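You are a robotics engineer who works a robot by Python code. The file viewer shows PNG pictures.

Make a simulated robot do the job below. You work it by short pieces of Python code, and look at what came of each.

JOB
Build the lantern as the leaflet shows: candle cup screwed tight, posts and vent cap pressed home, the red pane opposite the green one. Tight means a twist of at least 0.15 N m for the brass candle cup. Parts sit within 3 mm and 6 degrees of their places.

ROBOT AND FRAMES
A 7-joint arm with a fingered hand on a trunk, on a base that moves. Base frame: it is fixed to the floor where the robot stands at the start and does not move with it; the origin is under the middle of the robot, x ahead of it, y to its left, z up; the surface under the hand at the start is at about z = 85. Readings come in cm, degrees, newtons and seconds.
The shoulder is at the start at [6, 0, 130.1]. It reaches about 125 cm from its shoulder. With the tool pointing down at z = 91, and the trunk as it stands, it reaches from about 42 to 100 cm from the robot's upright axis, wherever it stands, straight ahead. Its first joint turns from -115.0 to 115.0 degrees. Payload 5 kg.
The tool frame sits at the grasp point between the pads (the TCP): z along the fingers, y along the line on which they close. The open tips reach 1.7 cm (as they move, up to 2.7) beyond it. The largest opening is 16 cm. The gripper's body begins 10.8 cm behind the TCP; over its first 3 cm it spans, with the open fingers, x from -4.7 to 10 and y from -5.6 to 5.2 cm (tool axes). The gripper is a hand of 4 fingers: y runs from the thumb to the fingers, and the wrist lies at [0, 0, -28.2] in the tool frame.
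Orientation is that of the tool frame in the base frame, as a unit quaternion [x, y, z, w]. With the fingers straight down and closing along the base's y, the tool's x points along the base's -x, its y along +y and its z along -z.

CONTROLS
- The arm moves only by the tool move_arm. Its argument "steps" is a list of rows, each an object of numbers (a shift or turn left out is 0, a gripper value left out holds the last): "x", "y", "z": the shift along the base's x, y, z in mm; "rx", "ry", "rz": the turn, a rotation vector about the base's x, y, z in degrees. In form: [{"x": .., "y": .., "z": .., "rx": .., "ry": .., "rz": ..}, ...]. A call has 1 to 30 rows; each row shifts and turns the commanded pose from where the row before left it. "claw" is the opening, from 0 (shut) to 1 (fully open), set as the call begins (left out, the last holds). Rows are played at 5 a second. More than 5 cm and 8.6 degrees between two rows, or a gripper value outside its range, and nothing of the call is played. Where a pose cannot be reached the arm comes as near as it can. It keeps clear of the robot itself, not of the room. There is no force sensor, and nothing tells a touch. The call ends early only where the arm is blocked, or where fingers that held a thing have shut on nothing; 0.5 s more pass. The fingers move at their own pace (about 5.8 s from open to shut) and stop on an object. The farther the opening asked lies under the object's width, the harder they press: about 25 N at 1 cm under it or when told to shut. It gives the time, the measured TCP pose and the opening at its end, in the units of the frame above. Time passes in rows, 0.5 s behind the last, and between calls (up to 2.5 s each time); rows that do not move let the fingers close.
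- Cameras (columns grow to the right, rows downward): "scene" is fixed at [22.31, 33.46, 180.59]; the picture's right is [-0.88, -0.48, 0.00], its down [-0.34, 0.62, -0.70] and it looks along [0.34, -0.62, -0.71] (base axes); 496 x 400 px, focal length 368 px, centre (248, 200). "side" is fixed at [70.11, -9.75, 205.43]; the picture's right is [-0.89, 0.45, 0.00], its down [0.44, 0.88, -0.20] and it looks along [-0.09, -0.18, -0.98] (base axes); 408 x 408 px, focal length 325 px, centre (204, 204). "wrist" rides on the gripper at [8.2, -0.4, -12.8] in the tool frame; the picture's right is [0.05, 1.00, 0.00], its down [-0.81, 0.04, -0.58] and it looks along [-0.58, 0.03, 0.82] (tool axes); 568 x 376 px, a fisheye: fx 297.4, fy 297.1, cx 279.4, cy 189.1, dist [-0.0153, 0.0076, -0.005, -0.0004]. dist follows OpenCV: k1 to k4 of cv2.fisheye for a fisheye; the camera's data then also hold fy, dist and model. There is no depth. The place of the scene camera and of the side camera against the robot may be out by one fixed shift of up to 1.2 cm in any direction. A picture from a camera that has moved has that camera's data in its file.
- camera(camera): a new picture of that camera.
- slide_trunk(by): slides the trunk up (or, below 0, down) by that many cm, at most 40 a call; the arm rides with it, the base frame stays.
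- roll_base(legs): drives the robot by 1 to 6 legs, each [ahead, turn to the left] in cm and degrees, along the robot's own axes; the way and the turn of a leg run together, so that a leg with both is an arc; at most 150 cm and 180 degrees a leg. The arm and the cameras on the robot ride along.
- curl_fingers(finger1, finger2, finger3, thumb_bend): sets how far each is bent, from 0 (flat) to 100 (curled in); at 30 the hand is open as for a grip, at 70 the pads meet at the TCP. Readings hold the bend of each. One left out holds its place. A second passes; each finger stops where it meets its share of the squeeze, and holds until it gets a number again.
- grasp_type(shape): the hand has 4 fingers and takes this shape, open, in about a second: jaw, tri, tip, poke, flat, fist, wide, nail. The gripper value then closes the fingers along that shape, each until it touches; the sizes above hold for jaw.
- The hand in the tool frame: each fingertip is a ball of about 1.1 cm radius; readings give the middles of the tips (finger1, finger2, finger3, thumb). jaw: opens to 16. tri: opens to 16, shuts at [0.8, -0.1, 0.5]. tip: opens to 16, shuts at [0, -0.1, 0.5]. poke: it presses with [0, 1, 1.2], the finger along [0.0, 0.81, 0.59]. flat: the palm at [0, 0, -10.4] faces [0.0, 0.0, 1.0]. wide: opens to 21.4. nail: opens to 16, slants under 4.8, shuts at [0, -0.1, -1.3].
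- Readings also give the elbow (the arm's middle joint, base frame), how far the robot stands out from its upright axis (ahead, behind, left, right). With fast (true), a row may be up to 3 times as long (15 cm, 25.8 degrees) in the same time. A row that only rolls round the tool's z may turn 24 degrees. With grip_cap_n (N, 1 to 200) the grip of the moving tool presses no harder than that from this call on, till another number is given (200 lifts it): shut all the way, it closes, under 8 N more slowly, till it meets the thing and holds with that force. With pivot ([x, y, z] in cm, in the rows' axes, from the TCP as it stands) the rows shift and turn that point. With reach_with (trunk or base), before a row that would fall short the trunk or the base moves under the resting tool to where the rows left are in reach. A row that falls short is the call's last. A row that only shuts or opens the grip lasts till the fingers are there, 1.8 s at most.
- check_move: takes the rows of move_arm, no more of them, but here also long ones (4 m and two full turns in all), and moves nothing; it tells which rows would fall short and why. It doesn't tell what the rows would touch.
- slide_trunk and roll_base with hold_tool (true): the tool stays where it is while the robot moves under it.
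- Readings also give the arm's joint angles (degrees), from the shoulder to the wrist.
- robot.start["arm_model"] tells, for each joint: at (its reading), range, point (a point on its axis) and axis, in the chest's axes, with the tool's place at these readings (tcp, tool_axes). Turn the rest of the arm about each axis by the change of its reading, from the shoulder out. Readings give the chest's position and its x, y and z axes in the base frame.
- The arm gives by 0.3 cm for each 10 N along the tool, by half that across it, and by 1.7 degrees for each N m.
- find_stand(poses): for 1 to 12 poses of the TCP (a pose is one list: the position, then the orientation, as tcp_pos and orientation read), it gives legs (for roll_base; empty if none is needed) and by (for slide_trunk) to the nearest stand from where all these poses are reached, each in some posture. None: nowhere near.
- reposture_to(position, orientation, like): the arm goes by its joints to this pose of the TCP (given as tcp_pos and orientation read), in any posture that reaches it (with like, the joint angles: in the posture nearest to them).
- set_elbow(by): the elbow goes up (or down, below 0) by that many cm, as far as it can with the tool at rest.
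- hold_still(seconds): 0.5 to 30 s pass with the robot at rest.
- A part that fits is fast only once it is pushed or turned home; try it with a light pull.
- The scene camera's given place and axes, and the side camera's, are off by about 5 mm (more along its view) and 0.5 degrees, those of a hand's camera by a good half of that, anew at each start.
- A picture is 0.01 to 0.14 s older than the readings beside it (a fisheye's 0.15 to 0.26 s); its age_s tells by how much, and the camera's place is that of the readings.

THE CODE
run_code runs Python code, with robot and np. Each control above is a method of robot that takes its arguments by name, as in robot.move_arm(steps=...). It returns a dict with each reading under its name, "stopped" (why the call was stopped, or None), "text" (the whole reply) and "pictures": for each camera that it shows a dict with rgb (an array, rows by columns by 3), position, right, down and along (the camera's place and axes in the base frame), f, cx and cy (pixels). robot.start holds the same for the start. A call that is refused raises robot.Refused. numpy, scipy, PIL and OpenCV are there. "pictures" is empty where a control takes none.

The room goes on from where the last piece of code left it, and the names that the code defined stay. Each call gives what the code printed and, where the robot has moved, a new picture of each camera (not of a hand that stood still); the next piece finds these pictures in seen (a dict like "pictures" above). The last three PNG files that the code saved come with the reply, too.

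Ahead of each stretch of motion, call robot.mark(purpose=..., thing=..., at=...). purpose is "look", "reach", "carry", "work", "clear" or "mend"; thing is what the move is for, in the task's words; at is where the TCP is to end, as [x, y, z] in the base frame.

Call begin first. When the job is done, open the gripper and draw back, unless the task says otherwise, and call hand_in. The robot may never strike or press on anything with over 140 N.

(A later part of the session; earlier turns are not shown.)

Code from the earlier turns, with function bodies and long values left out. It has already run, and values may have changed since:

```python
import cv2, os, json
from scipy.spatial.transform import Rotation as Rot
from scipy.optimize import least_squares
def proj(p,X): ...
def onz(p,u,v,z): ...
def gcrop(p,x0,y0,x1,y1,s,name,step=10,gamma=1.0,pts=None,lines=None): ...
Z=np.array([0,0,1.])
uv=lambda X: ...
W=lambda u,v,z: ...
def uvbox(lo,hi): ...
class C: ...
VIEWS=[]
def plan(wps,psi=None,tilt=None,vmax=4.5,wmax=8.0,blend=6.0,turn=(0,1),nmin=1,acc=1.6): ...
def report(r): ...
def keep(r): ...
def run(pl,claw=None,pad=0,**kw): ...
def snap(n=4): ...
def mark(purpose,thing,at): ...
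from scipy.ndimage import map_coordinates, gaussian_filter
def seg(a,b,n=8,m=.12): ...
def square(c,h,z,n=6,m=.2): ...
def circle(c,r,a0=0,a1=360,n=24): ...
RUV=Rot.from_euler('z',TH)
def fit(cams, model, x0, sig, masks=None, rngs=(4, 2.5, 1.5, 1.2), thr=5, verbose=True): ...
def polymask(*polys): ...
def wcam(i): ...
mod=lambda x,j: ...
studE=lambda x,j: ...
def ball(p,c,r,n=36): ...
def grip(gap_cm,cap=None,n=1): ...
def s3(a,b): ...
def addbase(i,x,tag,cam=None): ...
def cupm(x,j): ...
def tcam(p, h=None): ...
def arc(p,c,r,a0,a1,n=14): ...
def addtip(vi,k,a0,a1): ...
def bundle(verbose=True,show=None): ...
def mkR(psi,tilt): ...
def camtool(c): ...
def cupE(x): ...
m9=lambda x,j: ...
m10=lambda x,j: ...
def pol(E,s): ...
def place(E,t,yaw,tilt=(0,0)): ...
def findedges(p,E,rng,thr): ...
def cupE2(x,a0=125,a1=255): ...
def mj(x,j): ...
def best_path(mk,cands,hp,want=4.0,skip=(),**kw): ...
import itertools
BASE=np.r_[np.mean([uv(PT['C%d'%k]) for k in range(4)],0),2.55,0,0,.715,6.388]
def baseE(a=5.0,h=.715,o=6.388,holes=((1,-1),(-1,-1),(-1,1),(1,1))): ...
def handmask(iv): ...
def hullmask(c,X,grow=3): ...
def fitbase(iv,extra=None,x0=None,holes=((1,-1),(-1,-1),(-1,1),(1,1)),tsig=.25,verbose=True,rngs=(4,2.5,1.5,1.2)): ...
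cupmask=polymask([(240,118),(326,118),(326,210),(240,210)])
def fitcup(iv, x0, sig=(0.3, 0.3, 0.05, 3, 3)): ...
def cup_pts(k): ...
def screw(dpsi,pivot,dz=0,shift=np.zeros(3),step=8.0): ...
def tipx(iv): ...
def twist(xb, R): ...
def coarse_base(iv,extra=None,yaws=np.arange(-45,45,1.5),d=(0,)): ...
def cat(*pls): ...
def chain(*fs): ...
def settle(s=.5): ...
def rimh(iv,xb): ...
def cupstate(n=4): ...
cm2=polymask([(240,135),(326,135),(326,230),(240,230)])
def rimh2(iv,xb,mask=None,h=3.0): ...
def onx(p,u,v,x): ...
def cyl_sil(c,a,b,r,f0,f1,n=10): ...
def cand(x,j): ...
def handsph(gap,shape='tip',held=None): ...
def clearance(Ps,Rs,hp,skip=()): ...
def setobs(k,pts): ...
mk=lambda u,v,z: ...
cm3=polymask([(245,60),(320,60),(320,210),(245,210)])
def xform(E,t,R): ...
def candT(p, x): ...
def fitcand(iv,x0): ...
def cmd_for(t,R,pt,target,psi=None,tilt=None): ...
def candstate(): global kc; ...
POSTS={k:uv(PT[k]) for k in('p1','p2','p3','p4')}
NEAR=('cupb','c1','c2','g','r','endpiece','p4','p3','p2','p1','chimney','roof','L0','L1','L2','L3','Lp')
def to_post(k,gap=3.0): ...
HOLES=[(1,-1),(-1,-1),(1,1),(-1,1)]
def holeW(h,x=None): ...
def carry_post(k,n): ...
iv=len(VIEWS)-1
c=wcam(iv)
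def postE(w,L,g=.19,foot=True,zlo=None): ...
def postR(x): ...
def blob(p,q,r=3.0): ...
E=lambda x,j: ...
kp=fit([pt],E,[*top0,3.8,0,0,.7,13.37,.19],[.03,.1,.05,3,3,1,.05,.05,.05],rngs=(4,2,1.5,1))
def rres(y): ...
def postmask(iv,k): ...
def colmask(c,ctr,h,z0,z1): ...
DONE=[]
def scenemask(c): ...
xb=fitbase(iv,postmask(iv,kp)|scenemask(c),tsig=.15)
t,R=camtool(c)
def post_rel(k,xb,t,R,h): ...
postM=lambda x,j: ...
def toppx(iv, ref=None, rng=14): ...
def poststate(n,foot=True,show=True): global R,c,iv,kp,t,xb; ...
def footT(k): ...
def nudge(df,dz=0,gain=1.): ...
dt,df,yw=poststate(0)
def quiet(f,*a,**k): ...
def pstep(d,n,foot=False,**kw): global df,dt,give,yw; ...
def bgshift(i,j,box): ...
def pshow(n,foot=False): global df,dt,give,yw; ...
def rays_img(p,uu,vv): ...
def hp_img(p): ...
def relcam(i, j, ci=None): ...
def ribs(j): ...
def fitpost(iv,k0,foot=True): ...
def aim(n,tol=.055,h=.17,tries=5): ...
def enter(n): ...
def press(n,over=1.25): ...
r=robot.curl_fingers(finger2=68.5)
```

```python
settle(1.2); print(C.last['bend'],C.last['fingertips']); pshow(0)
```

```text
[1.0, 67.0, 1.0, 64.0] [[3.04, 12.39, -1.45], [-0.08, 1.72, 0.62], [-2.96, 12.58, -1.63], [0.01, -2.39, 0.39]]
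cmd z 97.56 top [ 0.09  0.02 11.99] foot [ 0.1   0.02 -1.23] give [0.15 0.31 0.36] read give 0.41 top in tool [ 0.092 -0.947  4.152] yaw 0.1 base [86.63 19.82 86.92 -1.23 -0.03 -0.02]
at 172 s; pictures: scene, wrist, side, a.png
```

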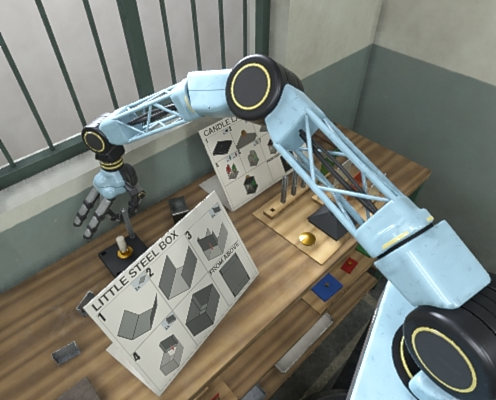

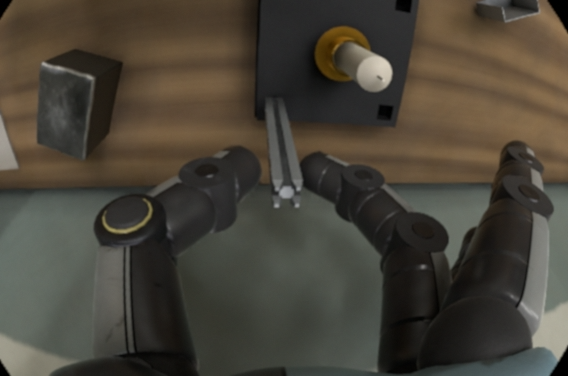

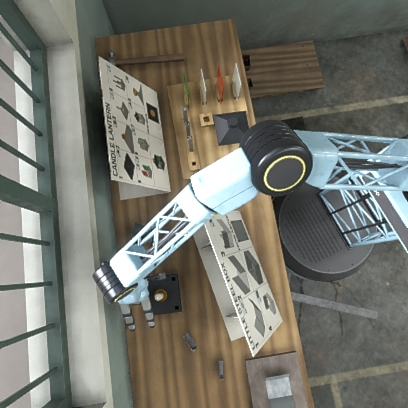

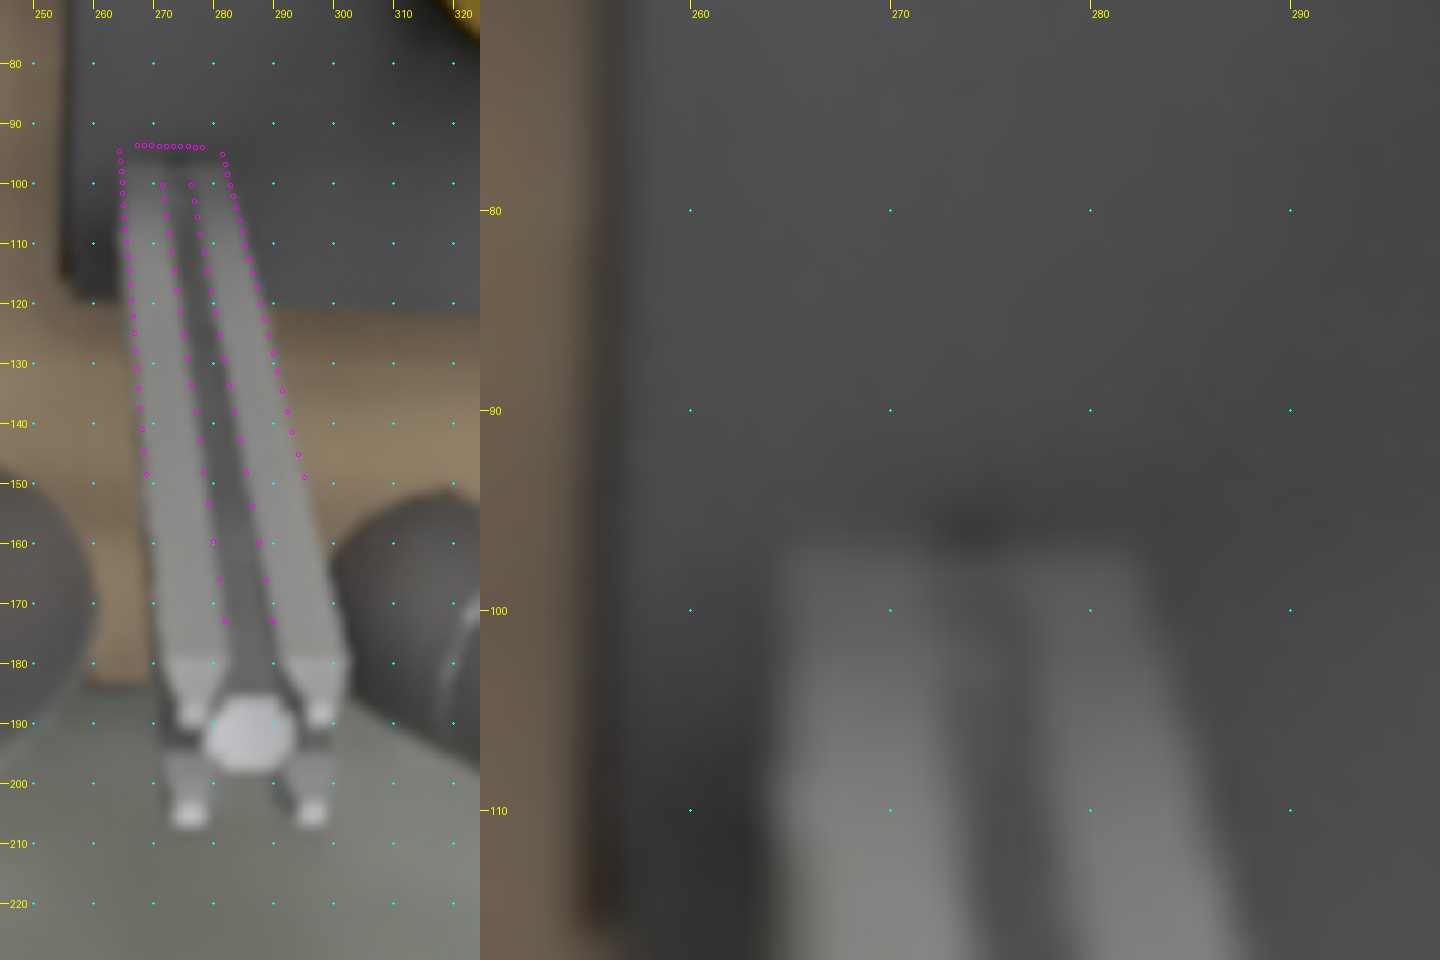

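```python
def placed(n):
    DONE.append(HOLES[n]); H=uv(holeW(HOLES[n])); setobs('L%d'%n,uvbox((H[0]-.7,H[1]-.7,87),(H[0]+.7,H[1]+.7,99.4)))
placed(0); BASE[:4]=[86.6,19.82,86.89,-1.1]
pl=to_post('p2')
mark('clear','post',C.p+Z*7)
r=grip(3.2,cap=200)
def hover_post(k,pl):
    global iv,c,t,R
    mark('reach','post',W(*POSTS[k][:2],98.2))
    run(pl); settle()
    p=snap(6); iv=len(VIEWS)-1; c=wcam(iv); t,R=camtool(c)
    def ed(i):
        g=cv2.resize(np.sqrt(VIEWS[i]['rgbf'].mean(-1)[110:170,250:310]).astype(np.float32),None,fx=5,fy=5,interpolation=cv2.INTER_CUBIC); g=gaussian_filter(g,2)
        return np.sqrt(np.hypot(*np.gradient(g))).astype(np.float32)
    m=cv2.matchTemplate(ed(iv),ed(33)[75:210,75:220],cv2.TM_CCOEFF_NORMED); _,s_,_,loc=cv2.minMaxLoc(m); q=np.array([279.3,137.9])+(np.array(loc)-75)/5
    X=onz(c,*q,99.3); print('top px',q,round(s_,2),uv(X),'expected',POSTS[k]); gcrop(c,230,70,330,170,8,'b.png',gamma=.7,pts=[X]); return X
X=hover_post('p2',pl)
```

```text
via (74, -16, 109) rows 17 {'steel leaflet': 6.9, 'lantern leaflet': 4.3, 'wall': 5.0, 'window': 12.0, 'box': 12.0}
{'lantern leaflet': 4.3, 'wall': 5.7, 'p2': 2.2, 'p3': 4.5, 'L0': 5.0}
t 173.2 stop None | tcp uv [91.36 14.72 97.97] cmd [91.29 14.48 97.56] err [0.08 0.24 0.41] roterr(uvz) [0.08 0.01 0.09] psi -19.2 gap 3.08 q [28.8, 68.5, 39.1, 63.4, -38.3, 59.3, -61.6]
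bend [1.0, 62.0, 2.0, 62.0] tips [[3.04, 12.39, -1.45], [-0.09, 2.71, 0.56], [-3.09, 12.53, -1.47], [0.0, -2.92, 0.39]]
t 176.9 stop None | tcp uv [ 67.83 -31.52 103.16] cmd [ 67.94 -31.76 102.9 ] err [-0.11  0.24  0.26] roterr(uvz) [ 0.4  -0.07  0.04] psi -106.5 gap 3.11 q [61.9, 43.2, 21.0, 100.1, -20.7, 37.0, -13.8]
view 71 cam in tool [  7.97  -0.37 -12.75] [-0.5775  0.0293  0.8159]
top px [279.5 141.9] 0.78 [ 67.88 -31.61  99.3 ] expected [ 67.97 -31.54  99.34]
at 177 s; pictures: scene, wrist, side, b.png
```

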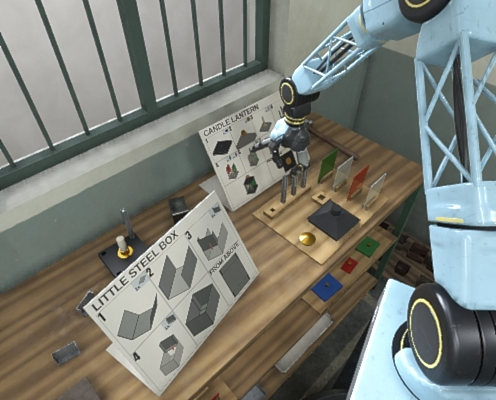

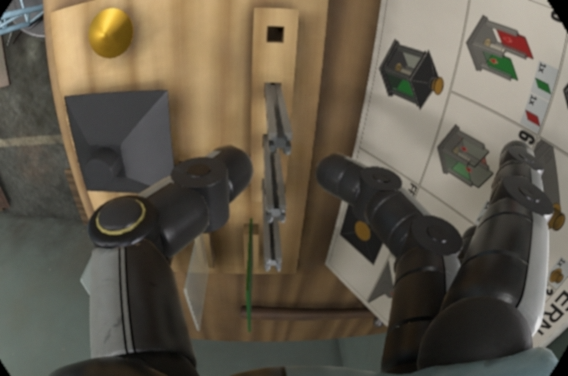

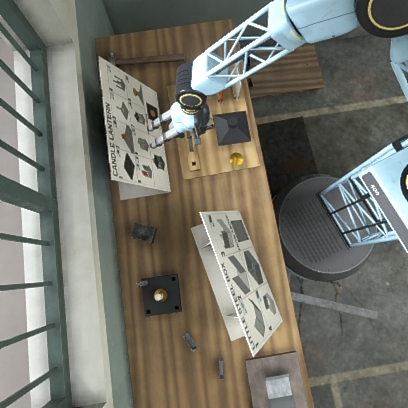

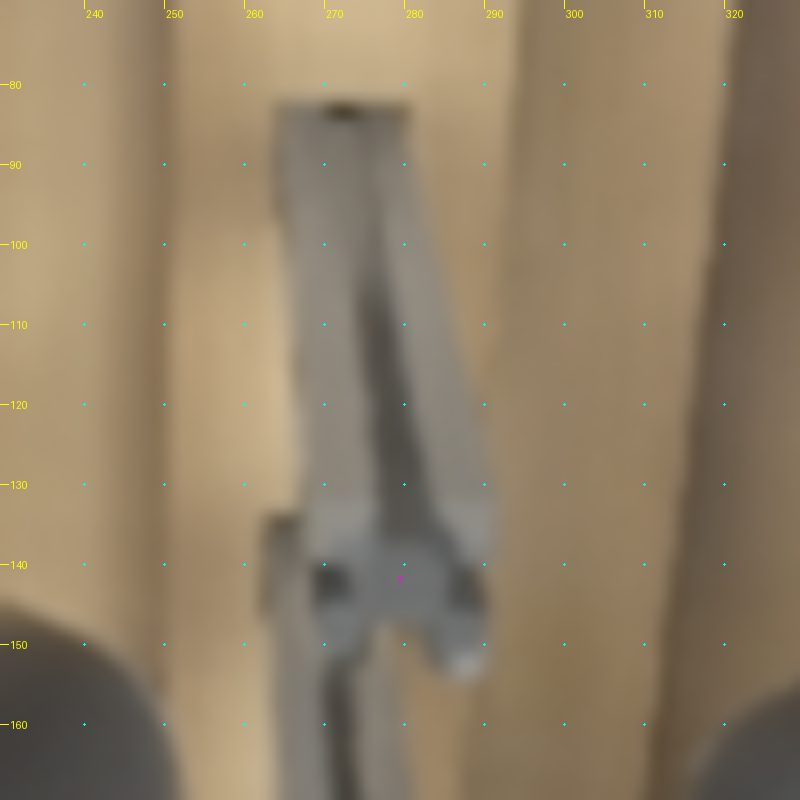

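```python
def pick_post(X):
    global kp,iv,c,t,R
    X=X.copy(); X[2]=97.7
    run(plan([cmd_for(t,R,np.array([0,0,.48]),X)],vmax=2,acc=1),claw=2.5/16)
    grip(0,cap=200)
    p=snap(4); iv=len(VIEWS)-1; c=wcam(iv); t,R=camtool(c); q,s_=toppx(iv)
    ztop=(t[2]+C.p[2]+.24)/2-99.33
    kp=np.r_[onz(tcam(p),*q,ztop),4.2,0,0,.727,13.22,.196]; print('top px',q,round(s_,2),kp[:3].round(2))
    assert 1.0<C.last['finger_gap']<1.5 and s_>.5
OFF=W(.05,.2,.32)
def carry_post(k,n):
    setobs(k,None); H=uv(holeW(HOLES[n])); u0,v0,z0=uv(C.p); hp=handsph(1.4,held=((-.7,-.7,-1.5),(.7,.7,12.2))); hp[hp[:,3]==0,1]-=hp[hp[:,3]==0,2]*.07
    tl=(-4.2,0,0); end=holeW(HOLES[n])+Z*1.3-mkR(-18+BASE[3],tl).apply(footT(kp))-OFF
    if n<2: mk=lambda u,v,z:[W(u0,v0,z0+7),W(u,v,z),W(H[0],H[1]-.5,104.5),end]; bl=[4,14,3]
    else: mk=lambda u,v,z:[W(u0,v0,z0+7),W(u,v,z),W(H[0],H[1]-.5,117),end]; bl=[4,14,7]
    pl,cl=best_path(mk,list(itertools.product((74,77,80,83),(-16,-11,-6),(109,113,117,121))),hp,skip=NEAR,psi=-18+BASE[3],tilt=tl,blend=bl,turn=(.12,.9))
    cl2=clearance(pl['Ps'][3:],pl['Rs'][3:],hp); print({a:b for a,b in cl2.items() if b<6}); assert min(cl.values())>3 and min(cl2.values())>1.2
    mark('carry','post',W(H[0],H[1],98))
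    run(pl); settle(); pshow(n,foot=True)
pick_post(X); carry_post('p2',1)
gcrop(c,220,40,450,230,5,'b.png',gamma=.6,pts=fitbase.pts)
```

```text
t 178.9 stop None | tcp uv [ 67.94 -31.52  98.08] cmd [ 67.91 -31.7   97.95] err [0.03 0.18 0.13] roterr(uvz) [0.3  0.   0.12] psi -106.5 gap 2.48 q [60.6, 47.2, 19.3, 99.8, -22.7, 33.1, -12.3]
t 180.4 stop None | tcp uv [ 67.95 -31.54  98.05] cmd [ 67.91 -31.7   97.95] err [0.04 0.16 0.1 ] roterr(uvz) [0.3  0.   0.12] psi -106.5 gap 0.97 q [60.6, 47.2, 19.3, 99.8, -22.7, 33.1, -12.3]
bend [13.0, 69.0, 13.0, 67.0] tips [[3.09, 11.11, -0.35], [0.01, 1.36, 0.61], [-2.93, 11.1, -0.37], [-0.02, -1.6, 0.29]]
view 72 cam in tool [  8.14  -0.38 -13.01] [-0.5779  0.0289  0.8157]
top px [287.  191.1] 0.6 [-0.04  0.12 -1.16]
Traceback (most recent call last):
  File "code81", line 21, in <module>
    pick_post(X); carry_post('p2',1)
    ~~~~~~~~~^^^
  File "code81", line 10, in pick_post
    assert 1.0<C.last['finger_gap']<1.5 and s_>.5
           ^^^^^^^^^^^^^^^^^^^^^^^^^^^^^^^^^^^^^^
AssertionError
at 180 s; pictures: scene, wrist, side
```

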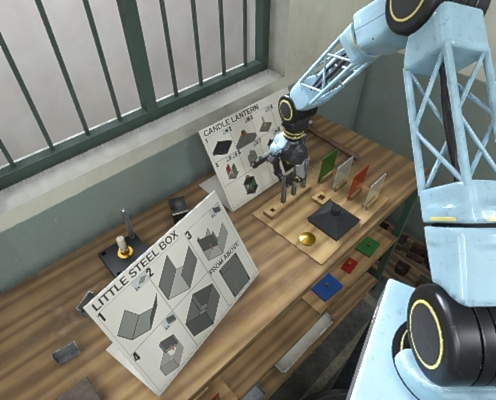

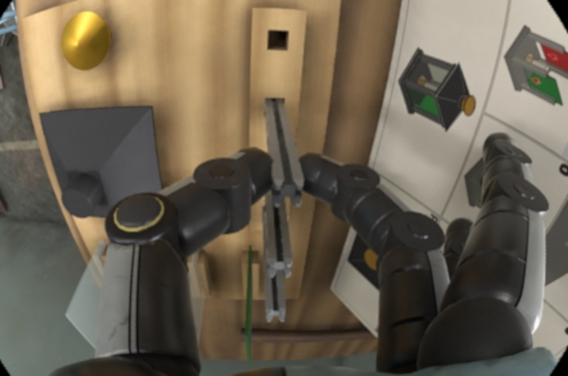

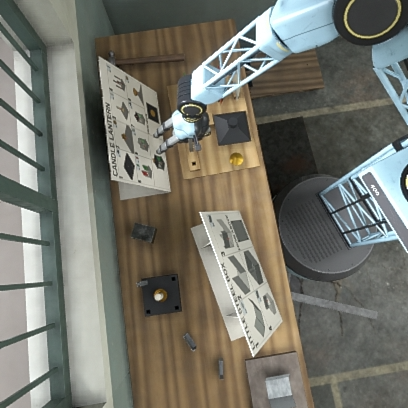

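```python
def pick_post(X):
    global kp,iv,c,t,R
    X=X.copy(); X[2]=97.7
    run(plan([cmd_for(t,R,np.array([0,0,.48]),X)],vmax=2,acc=1),claw=2.5/16)
    grip(0,cap=200)
    p=snap(4); iv=len(VIEWS)-1; c=wcam(iv); t,R=camtool(c); q,s_=toppx(iv)
    ztop=(t[2]+C.p[2]+.2)/2-99.33
    kp=np.r_[onz(tcam(p),*q,ztop),4.2,0,0,.727,13.22,.196]; print('top px',q,round(s_,2),kp[:3].round(2))
    assert .8<C.last['finger_gap']<1.5 and s_>.45
carry_post('p2',1)
gcrop(c,220,40,450,230,5,'b.png',gamma=.6,pts=fitbase.pts)
```

```text
via (74, -11, 109) rows 17 {'steel leaflet': 4.4, 'lantern leaflet': 6.0, 'wall': 12.0, 'window': 12.0, 'box': 7.3}
{'steel leaflet': 4.4, 'cupb': 4.2}
t 184.3 stop None | tcp uv [ 81.41  14.92 100.22] cmd [81.42 14.68 99.93] err [-0.01  0.24  0.29] roterr(uvz) [ 0.35 -0.17  0.09] psi -19.1 gap 0.96 q [34.6, 58.1, 40.6, 85.8, -39.8, 50.0, -53.7]
cmd z 99.93 top [-0.15 -0.39 14.96] foot [-0.07 -0.41  1.74] give [-0.1  -0.19  0.76] read give 0.27 top in tool [ 0.128 -1.156  4.705] yaw 0.46 base [86.77 20.1  86.43 -1.34  0.02 -0.04]
at 185 s; pictures: scene, wrist, side, a.png, b.png
```

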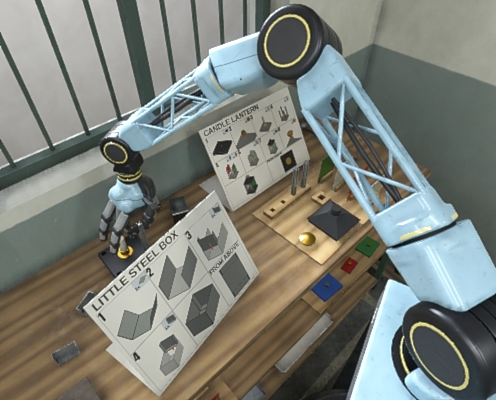

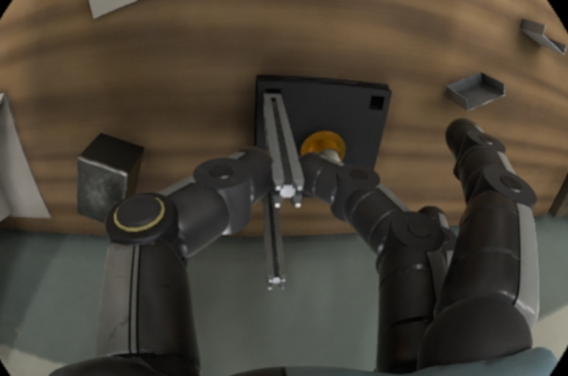

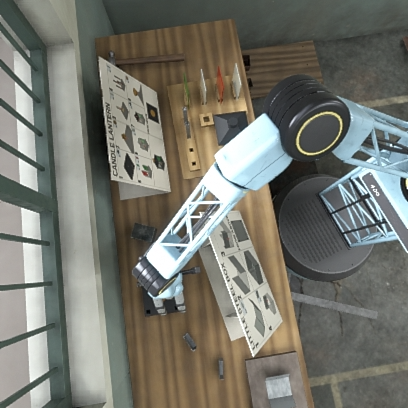

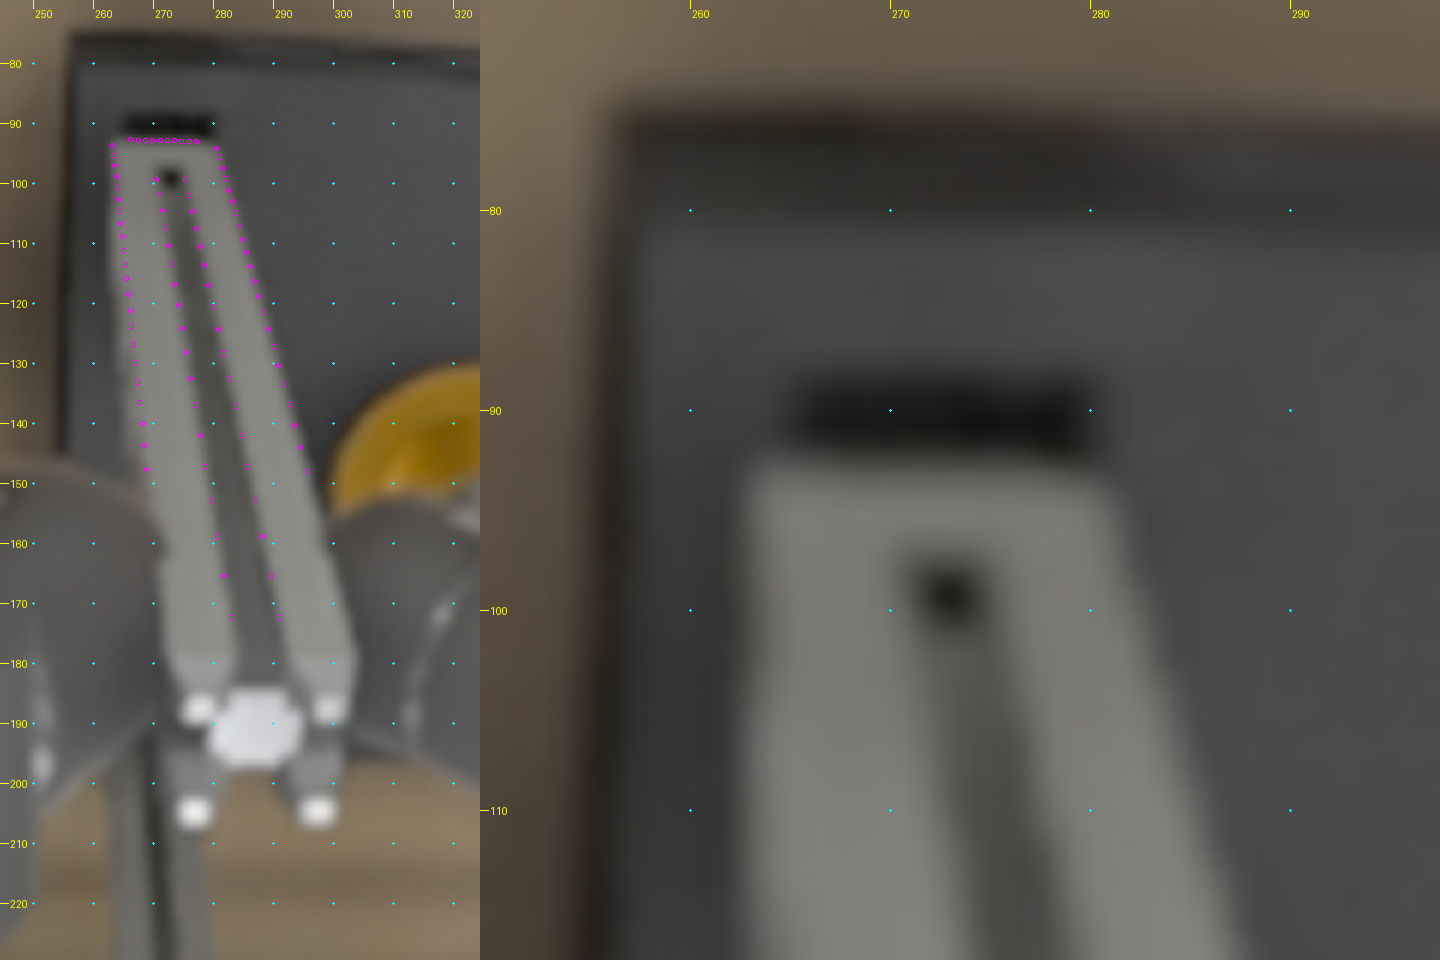

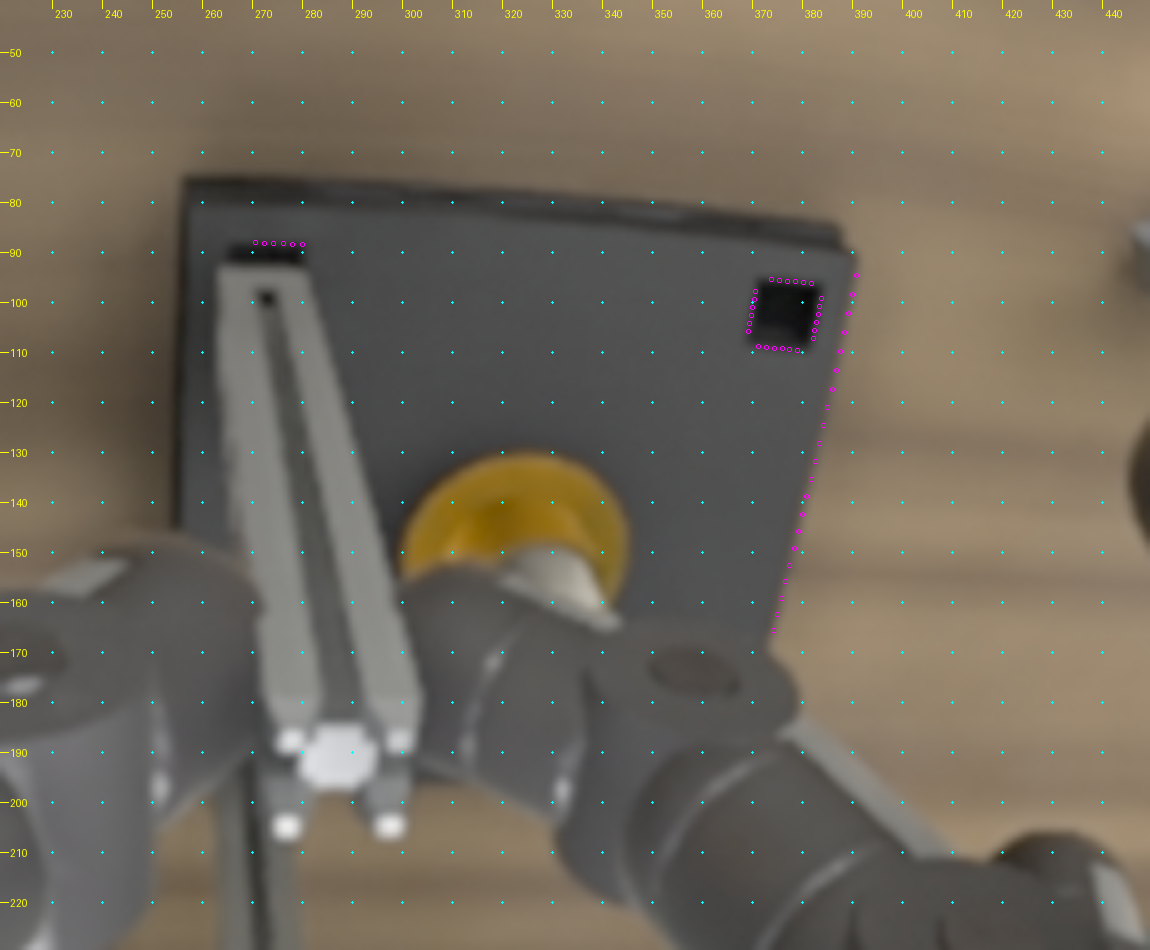

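```python
def outline(c,x,prof,n=30):
    # silhouette of the stepped base against the bench
    lc=(RUV*Rot.from_euler('z',x[3],degrees=True)).inv().apply(c['position']-W(*x[:3])); E=[]; idx=[]
    for k in range(4):
        Rz=Rot.from_euler('z',90*k,degrees=True); l=Rz.inv().apply(lc)
        j=int(np.argmax([(o-l[0])/(l[2]-z) for o,z in prof])); idx.append(j)
    return idx
def outlineE(idx,prof,n=30):
    return np.vstack([xform(pol(seg((prof[j][0],-6.3,prof[j][1]),(prof[j][0],6.3,prof[j][1]),n,.04),1),np.zeros(3),Rot.from_euler('z',90*k,degrees=True)) for k,j in enumerate(idx)])
holesE=lambda hs:np.vstack([pol(square((5*i,5*j),.712,0),1) for i,j in hs])
vs=[2,4,5,7,11,12,15,19,20,21,27,30,35,44]; cs_=[wcam(j) for j in vs]
x0s=[[90.55,29.2,86.8,-1.05],[86.83,23,86.8,-1],[86.83,22.96,86.8,-1],[85.75,20.3,86.87,2.5],[85.79,20.25,86.87,2.5],[85.69,20.3,86.7,2.5],[85.68,20.3,86.85,-1.4],[85.73,20.26,86.8,2.6],[85.7,20.25,86.8,2.6],[85.66,20.25,86.85,2.6],[86.65,19.89,86.8,-1],[86.72,19.88,86.86,-1],[86.6,19.8,86.95,-1],[86.5,19.8,86.85,-1.2]]
ms=[handmask(j)|(cupmask|cm2 if 10<j<30 else False)|(cm3 if j==30 else False)|(postmask(j,kp) if j>33 else False) for j in vs]
prof0=[(6.39,0),(6.6,-1.2),(6.6,-1.8)]; idxs=[outline(cc,x,prof0) for cc,x in zip(cs_,x0s)]; print(idxs)
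def mall(x,j):
    y=x[4+6*j:10+6*j]; return place(np.vstack([outlineE(idxs[j],[(x[0],0),(x[1],x[2]),(x[1],x[3])],16),holesE(HOLES)]),y[:3],y[3],y[4:6])
xa=fit(cs_,mall,np.r_[6.39,6.6,-1.2,-1.8,np.concatenate([x+[0,0] for x in x0s])],np.r_[.05,.2,.5,.4,[1,1,1,2,.2,.2]*len(vs)],masks=ms,thr=3,rngs=(3,2,1.2),verbose=False)
print(xa[:4]); print(xa[4:].reshape(-1,6).round(2))
```

```text
[[0, 0, 2, 0], [0, 0, 2, 0], [0, 0, 2, 0], [0, 0, 2, 1], [0, 0, 0, 2], [0, 0, 0, 2], [0, 1, 2, 0], [0, 0, 2, 0], [0, 2, 0, 0], [2, 0, 0, 0], [0, 0, 2, 0], [0, 0, 2, 0], [0, 0, 1, 1], [0, 0, 1, 2]]
[ 6.38831463  6.58956362 -1.16196339 -1.6518142 ]
[[90.61 29.23 86.79 -1.03  0.19  0.09]
 [86.84 23.02 86.82 -0.97 -0.02 -0.01]
 [86.82 22.96 86.75 -0.95  0.03  0.06]
 [85.78 20.35 86.9   2.57  0.04  0.19]
 [85.79 20.26 86.85  2.48  0.32 -0.07]
 [85.68 20.35 86.7   2.59  0.25 -0.29]
 [85.7  20.33 86.82 -1.3   0.12 -0.22]
 [85.72 20.26 86.84  2.64 -0.19  0.08]
 [85.71 20.26 86.84  2.72  0.11 -0.05]
 [85.67 20.25 86.88  2.59 -0.07 -0.03]
 [86.64 19.9  86.77 -1.01  0.07  0.02]
 [86.73 19.88 86.86 -0.91 -0.12  0.06]
 [86.61 19.82 86.95 -1.   -0.07  0.01]
 [86.51 19.8  86.85 -1.24 -0.11  0.01]]
at 185 s; pictures: none, as the robot has not moved
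```

```python
PROF=[(6.388,0),(6.59,-1.16),(6.59,-1.65)]
def fitbase(iv,extra=None,x0=None,tsig=.15,verbose=True,rngs=(4,2.5,1.5,1.2),holes=None):
    c=wcam(iv); x0=BASE if x0 is None else x0
    hs=[h for h in HOLES if h not in DONE] if holes is None else holes
    E=outlineE(outline(c,x0,PROF),PROF,40)
    if hs: E=np.vstack([E,holesE(hs)])
    m=handmask(iv)
    if extra is not None: m=m|extra
    f=lambda x,j:place(E,x[:3],x[3],x[4:6])
    x=fit([c],f,[*x0[:4],0,0],[2,2,.15,3,tsig,tsig],masks=[m],thr=3,verbose=verbose,rngs=rngs); fitbase.pts=f(x,0)[fit.D[0][2],:3]; fitbase.n=int(fit.D[0][2].sum()); return x
pshow(1,foot=True); print(fitbase.n)
def ribyaw():
    rb,q=ribs(iv); pt=tcam(VIEWS[iv]); Q=np.array([[-.496,-.496,.378],[-.496,.496,.378],[.496,-.496,.378],[.496,.496,.378]])
    def rr(y):
        k=kp.copy(); k[5]=y[0]; return (proj(pt,postR(k).apply(Q)+k[:3]+[y[2],y[1],0])-rb).ravel()
    s=least_squares(rr,[0,0,0]); print('rib yaw',s.x.round(2),np.abs(s.fun).max().round(2)); return s.x[0]
ribyaw()
gcrop(c,220,40,450,230,5,'b.png',gamma=.6,pts=fitbase.pts)
```

```text
cmd z 99.93 top [-0.01 -0.17 14.49] foot [ 0.08 -0.18  1.27] give [0.04 0.04 0.29] read give 0.27 top in tool [ 0.127 -1.157  4.702] yaw 0.43 base [86.62 19.88 86.89 -1.3  -0.09  0.03]
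121
rib yaw [ 0.2   0.01 -0.03] 0.28
at 185 s; pictures: a.png, b.png
```

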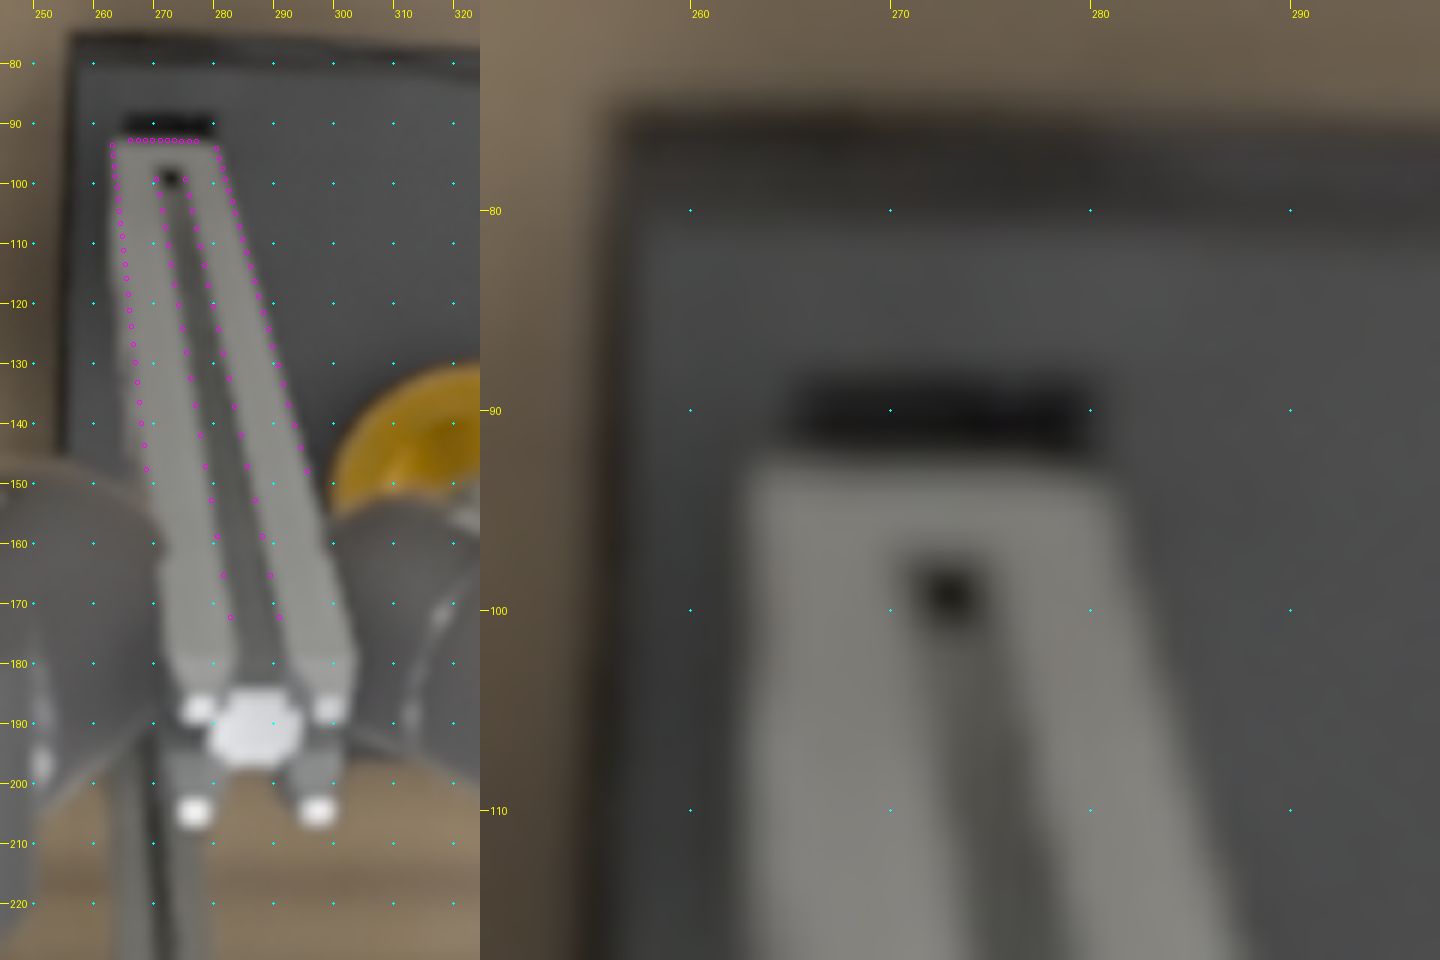

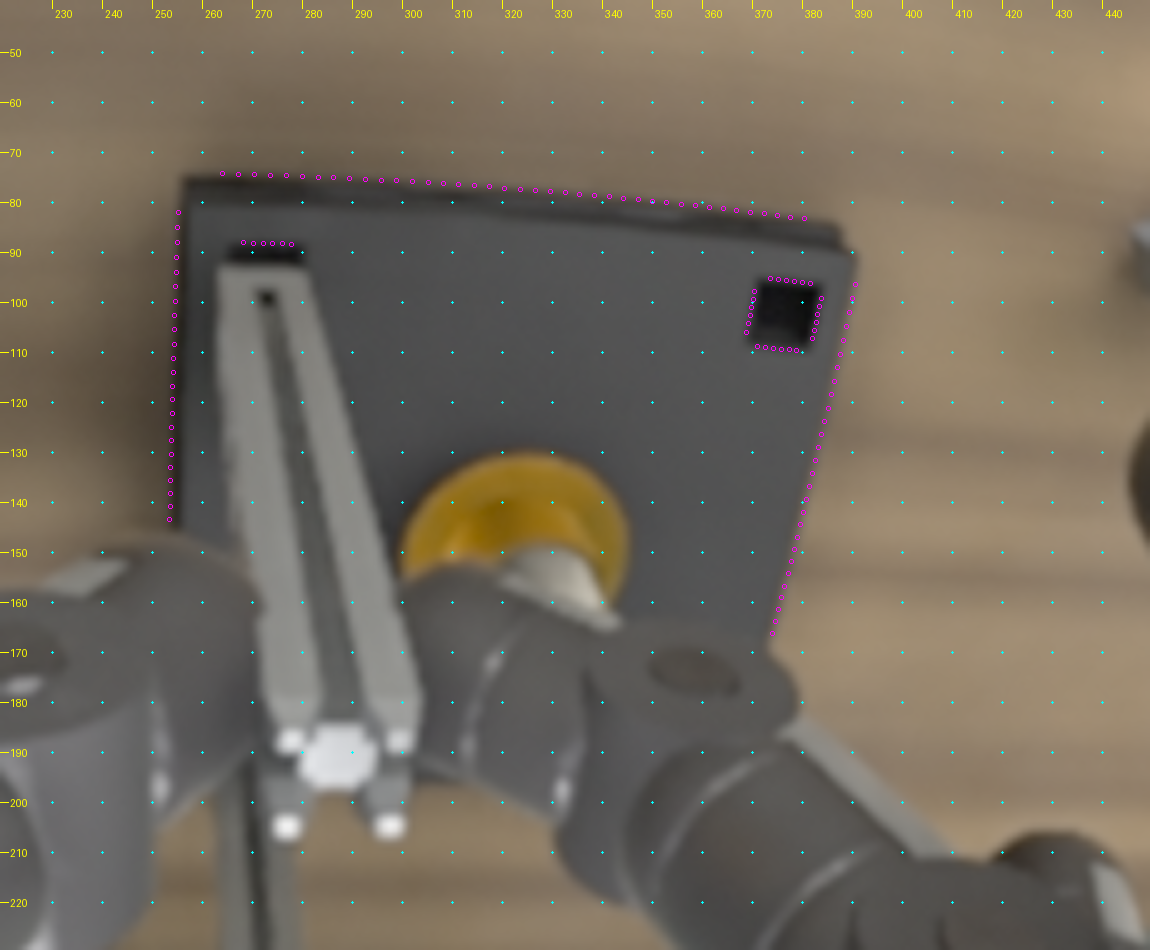

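```python
def seat(n):
    gs=[give[2]]
    pstep(-df*np.array([1,1,0])+Z*(.2-df[2]),n,foot=True,psi=C.psi-.8*yw,vmax=.6); gs.append(give[2])
    if not aim(n): print('not aimed'); return False
    gs.append(give[2])
    if not enter(n): print('not entered'); return False
    gs.append(give[2]); g0=np.mean(gs)
    press(n)
    if dt[2]>12.25: print('not down'); return False
    pstep(Z*(give[2]+.19-(g0-.1)),n); a,za,ga=dt[2],kp[2],give[2]
    mark('clear','post',C.p+Z*7)
    quiet(grip,3.2); pshow(n); print('free give',round(g0,2),'hand sprang up',round(give[2]-ga,2),'top in tool moved',round(kp[2]-za,2),'post moved',round(dt[2]-a,2))
    return True
seat(1)
```

```text
cmd z 98.86 top [-0.06  0.15 13.43] foot [-0.01  0.07  0.21] give [0.06 0.17 0.3 ] read give 0.28 top in tool [ 0.126 -1.156  4.625] yaw -0.19 base [86.53 19.75 86.87 -1.2  -0.13  0.08]
cmd z 98.86 top [-0.05  0.14 13.45] foot [-0.01  0.06  0.23] give [0.06 0.21 0.32] read give 0.29 top in tool [ 0.127 -1.157  4.636] yaw -0.15 base [86.53 19.77 86.87 -1.24 -0.12  0.06]
cmd z 98.86 top [-0.01  0.04 13.38] foot [ 0.03 -0.03  0.16] give [0.1  0.16 0.24] read give 0.19 top in tool [ 0.127 -1.157  4.643] yaw -0.17 base [86.62 19.85 86.89 -1.26 -0.1   0.12]
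cmd z 98.31 top [-0.03  0.04 12.95] foot [ 0.01 -0.03 -0.27] give [0.09 0.14 0.37] read give 0.26 top in tool [ 0.128 -1.158  4.654] yaw -0.02 base [86.63 19.84 86.85 -1.38 -0.05  0.05]
cmd z 96.16 top [ 0.08 -0.02 12.14] foot [ 0.2   0.02 -1.08] give [0.19 0.09 1.48] read give 1.34 top in tool [ 0.172 -1.378  4.375] yaw 0.02 base [86.51 19.9  86.86 -1.39 -0.05  0.01]
cmd z 97.63 top [ 0.06 -0.01 12.15] foot [ 0.07 -0.02 -1.07] give [0.15 0.13 0.25] read give 0.08 top in tool [ 0.12  -1.161  4.35 ] yaw 0.06 base [86.52 19.9  86.81 -1.43 -0.02  0.1 ]
cmd z 97.63 top [-0.03 -0.02 12.26] foot [ 0.01 -0.03 -0.96] give [0.07 0.1  0.43] read give 0.36 top in tool [ 0.135 -1.08   4.365] yaw 0.05 base [86.55 19.86 86.79 -1.35 -0.02 -0.04]
free give 0.3 hand sprang up 0.19 top in tool moved 0.08 post moved 0.11
at 195 s; pictures: scene, wrist, side, a.png
```

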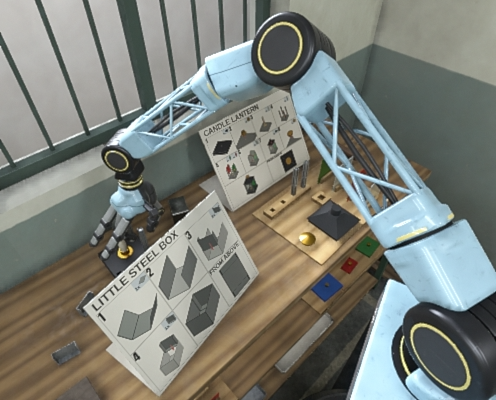

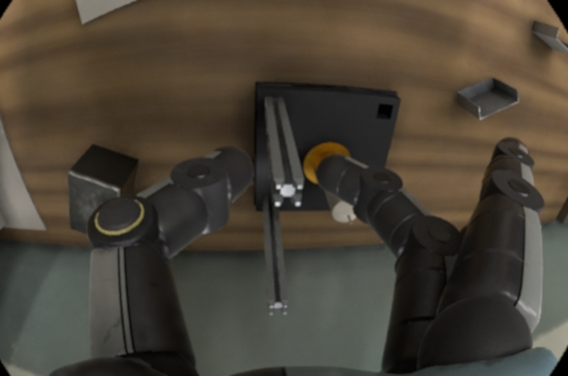

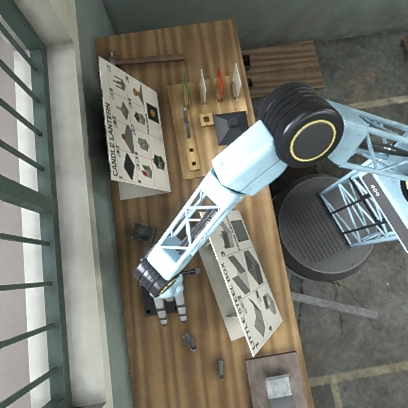

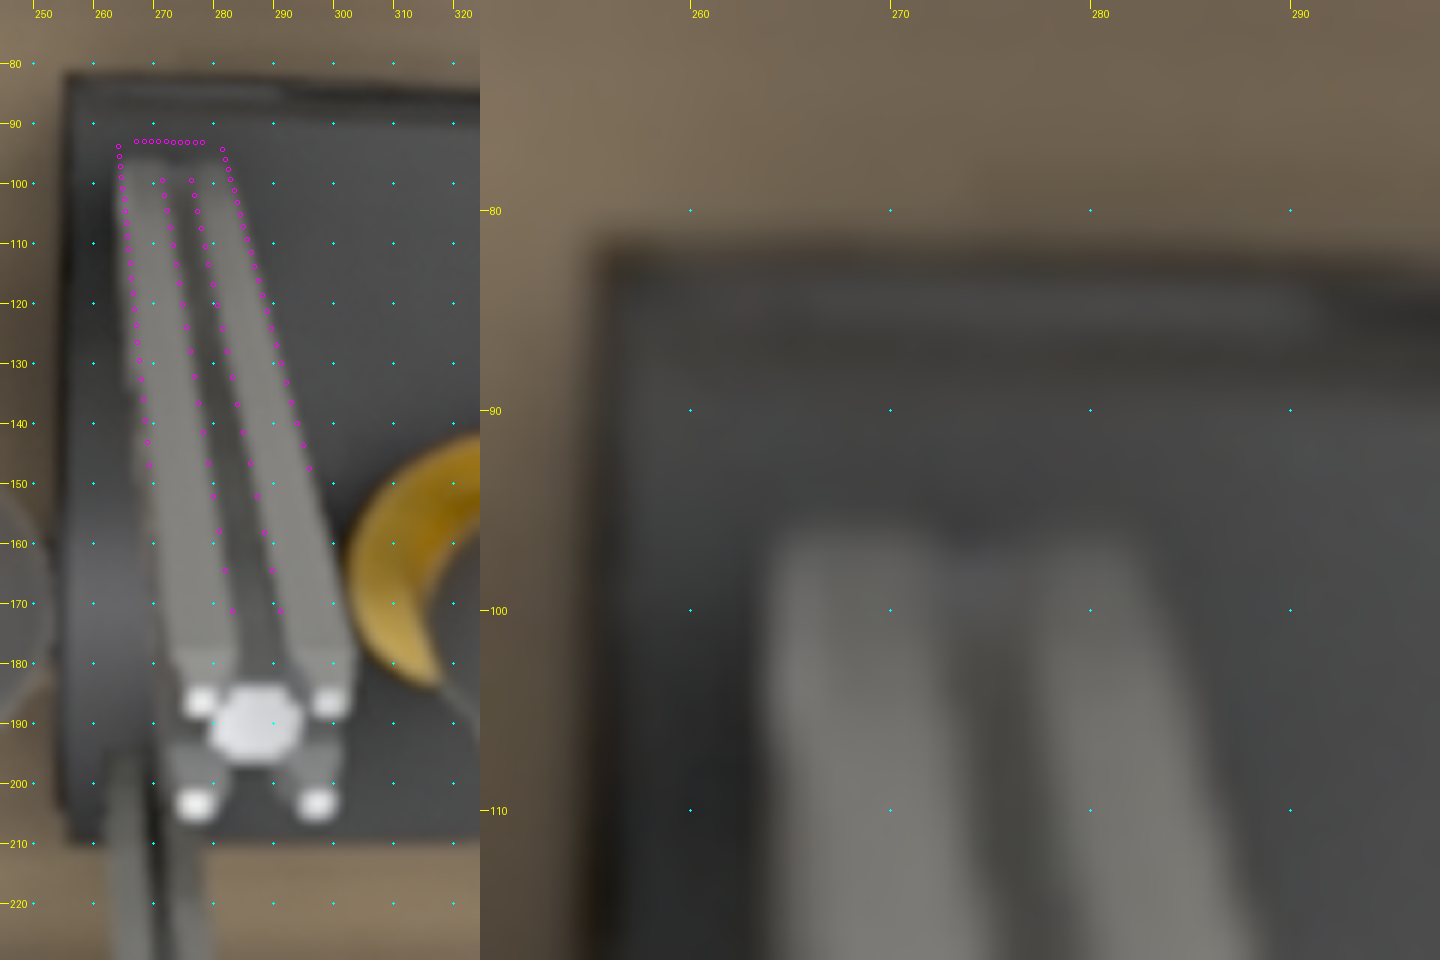

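```python
def height_on_axis(c,q,xb,h):
    H=holeW(h,xb); up=(RUV*Rot.from_rotvec(np.radians([*xb[4:6],0]))).apply(Z); hs=np.linspace(11,14,601); e=np.linalg.norm(proj(c,H+hs[:,None]*up)-q,axis=1); return hs[e.argmin()].round(2),e.min().round(2)
q0=blob(c,proj(c,holeW(HOLES[0],xb)+Z*12.15),3.5); print('post0',q0,height_on_axis(c,q0,xb,HOLES[0]),'post1',height_on_axis(c,toppx(iv)[0],xb,HOLES[1]))
for j in (41,50,57,59,66,67,68,70):
    x=fitbase(j,postmask(j,kp)|scenemask(wcam(j)),verbose=False); print(j,height_on_axis(wcam(j),toppx(j)[0],x,HOLES[0]),x.round(2))
gcrop(c,255,285,300,325,16,'b.png',pts=[holeW(HOLES[0],xb)+Z*12.15])
```

```text
post0 [277.17591623 305.13543131] (np.float64(12.25), np.float64(0.25)) post1 (np.float64(12.22), np.float64(0.5))
41 (np.float64(12.14), np.float64(1.0)) [86.62 19.88 86.84 -0.98 -0.22 -0.09]
50 (np.float64(12.04), np.float64(1.01)) [86.6  19.83 86.89 -1.2  -0.2   0.1 ]
57 (np.float64(12.07), np.float64(0.65)) [86.6  19.78 86.95 -1.16 -0.14  0.07]
59 (np.float64(12.18), np.float64(0.62)) [86.59 19.79 86.88 -1.1  -0.06  0.04]
66 (np.float64(12.14), np.float64(1.19)) [86.55 19.8  86.87 -1.28 -0.14 -0.04]
67 (np.float64(12.14), np.float64(0.6)) [86.61 19.85 86.9  -1.34 -0.19 -0.09]
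68 (np.float64(12.08), np.float64(0.66)) [86.65 19.83 86.88 -1.14 -0.06  0.09]
70 (np.float64(12.09), np.float64(0.75)) [86.65 19.84 86.89 -1.17 -0.05  0.06]
at 195 s; pictures: b.png
```

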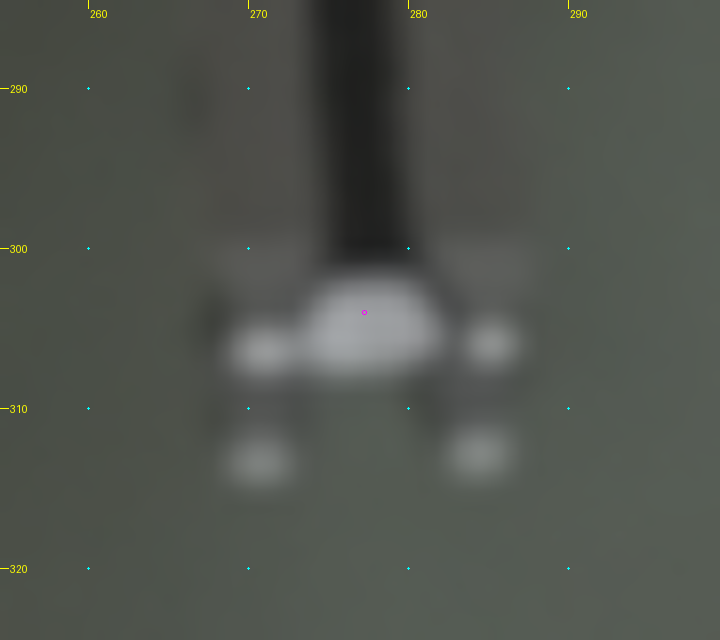

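```python
placed(1); BASE[:4]=[86.58,19.83,86.87,-1.22]
X=hover_post('p3',to_post('p3'))
assert np.linalg.norm(uv(X)[:2]-POSTS['p3'][:2])<.35
pick_post(X); carry_post('p3',2); ribyaw()
gcrop(c,130,0,360,200,5,'b.png',gamma=.6,pts=fitbase.pts)
```

```text
via (74, -11, 109) rows 17 {'steel leaflet': 4.2, 'lantern leaflet': 5.4, 'wall': 12.0, 'window': 12.0, 'box': 12.0}
{'steel leaflet': 4.2, 'lantern leaflet': 5.4, 'p3': 2.2, 'p4': 4.4, 'L1': 5.1}
t 198.5 stop None | tcp uv [ 67.95 -37.12 103.03] cmd [ 68.09 -37.28 102.88] err [-0.14  0.16  0.15] roterr(uvz) [ 0.33 -0.16  0.12] psi -106.5 gap 3.34 q [65.6, 45.6, 21.6, 95.2, -20.8, 39.7, -18.3]
view 82 cam in tool [  8.    -0.43 -12.77] [-0.5773  0.0292  0.816 ]
top px [281.7 139.5] 0.74 [ 68.07 -36.98  99.3 ] expected [ 68.14 -37.08  99.25]
t 200.4 stop None | tcp uv [ 68.17 -36.89  98.29] cmd [ 68.18 -37.02  98.  ] err [-0.01  0.13  0.29] roterr(uvz) [ 0.23 -0.09  0.12] psi -106.5 gap 2.46 q [64.5, 49.5, 20.4, 95.0, -23.0, 36.1, -16.5]
t 201.9 stop None | tcp uv [ 68.15 -36.9   98.27] cmd [ 68.18 -37.02  98.  ] err [-0.03  0.12  0.27] roterr(uvz) [ 0.23 -0.09  0.12] psi -106.5 gap 1.0 q [64.5, 49.5, 20.4, 95.0, -23.0, 36.0, -16.5]
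bend [13.0, 69.0, 14.0, 68.0] tips [[2.96, 10.98, -0.26], [-0.03, 1.45, 0.65], [-3.01, 10.82, -0.14], [-0.03, -1.63, 0.35]]
view 83 cam in tool [  8.05  -0.45 -12.73] [-0.5774  0.0285  0.816 ]
top px [286.6 191.9] 0.66 [-0.11  0.11 -1.12]
via (77, -6, 109) rows 22 {'steel leaflet': 5.9, 'lantern leaflet': 4.3, 'wall': 3.9, 'window': 11.9, 'box': 8.9}
{'steel leaflet': 5.9, 'lantern leaflet': 4.3, 'wall': 3.9, 'cupb': 3.9, 'L0': 4.1, 'L1': 4.1}
t 206.8 stop None | tcp uv [ 91.31  24.72 100.44] cmd [91.52 24.5  99.95] err [-0.21  0.22  0.49] roterr(uvz) [ 0.11 -0.08 -0.03] psi -19.2 gap 1.0 q [21.4, 68.9, 40.0, 58.6, -38.0, 62.6, -56.5]
cmd z 99.95 top [-0.3  -0.02 14.69] foot [-0.29 -0.03  1.47] give [-0.25  0.17  0.5 ] read give 0.49 top in tool [ 0.122 -1.099  4.287] yaw 0.32 base [86.59 19.87 86.88 -1.55  0.01  0.07]
rib yaw [0.95 0.01 0.15] 2.98
at 207 s; pictures: scene, wrist, side, a.png, b.png
```

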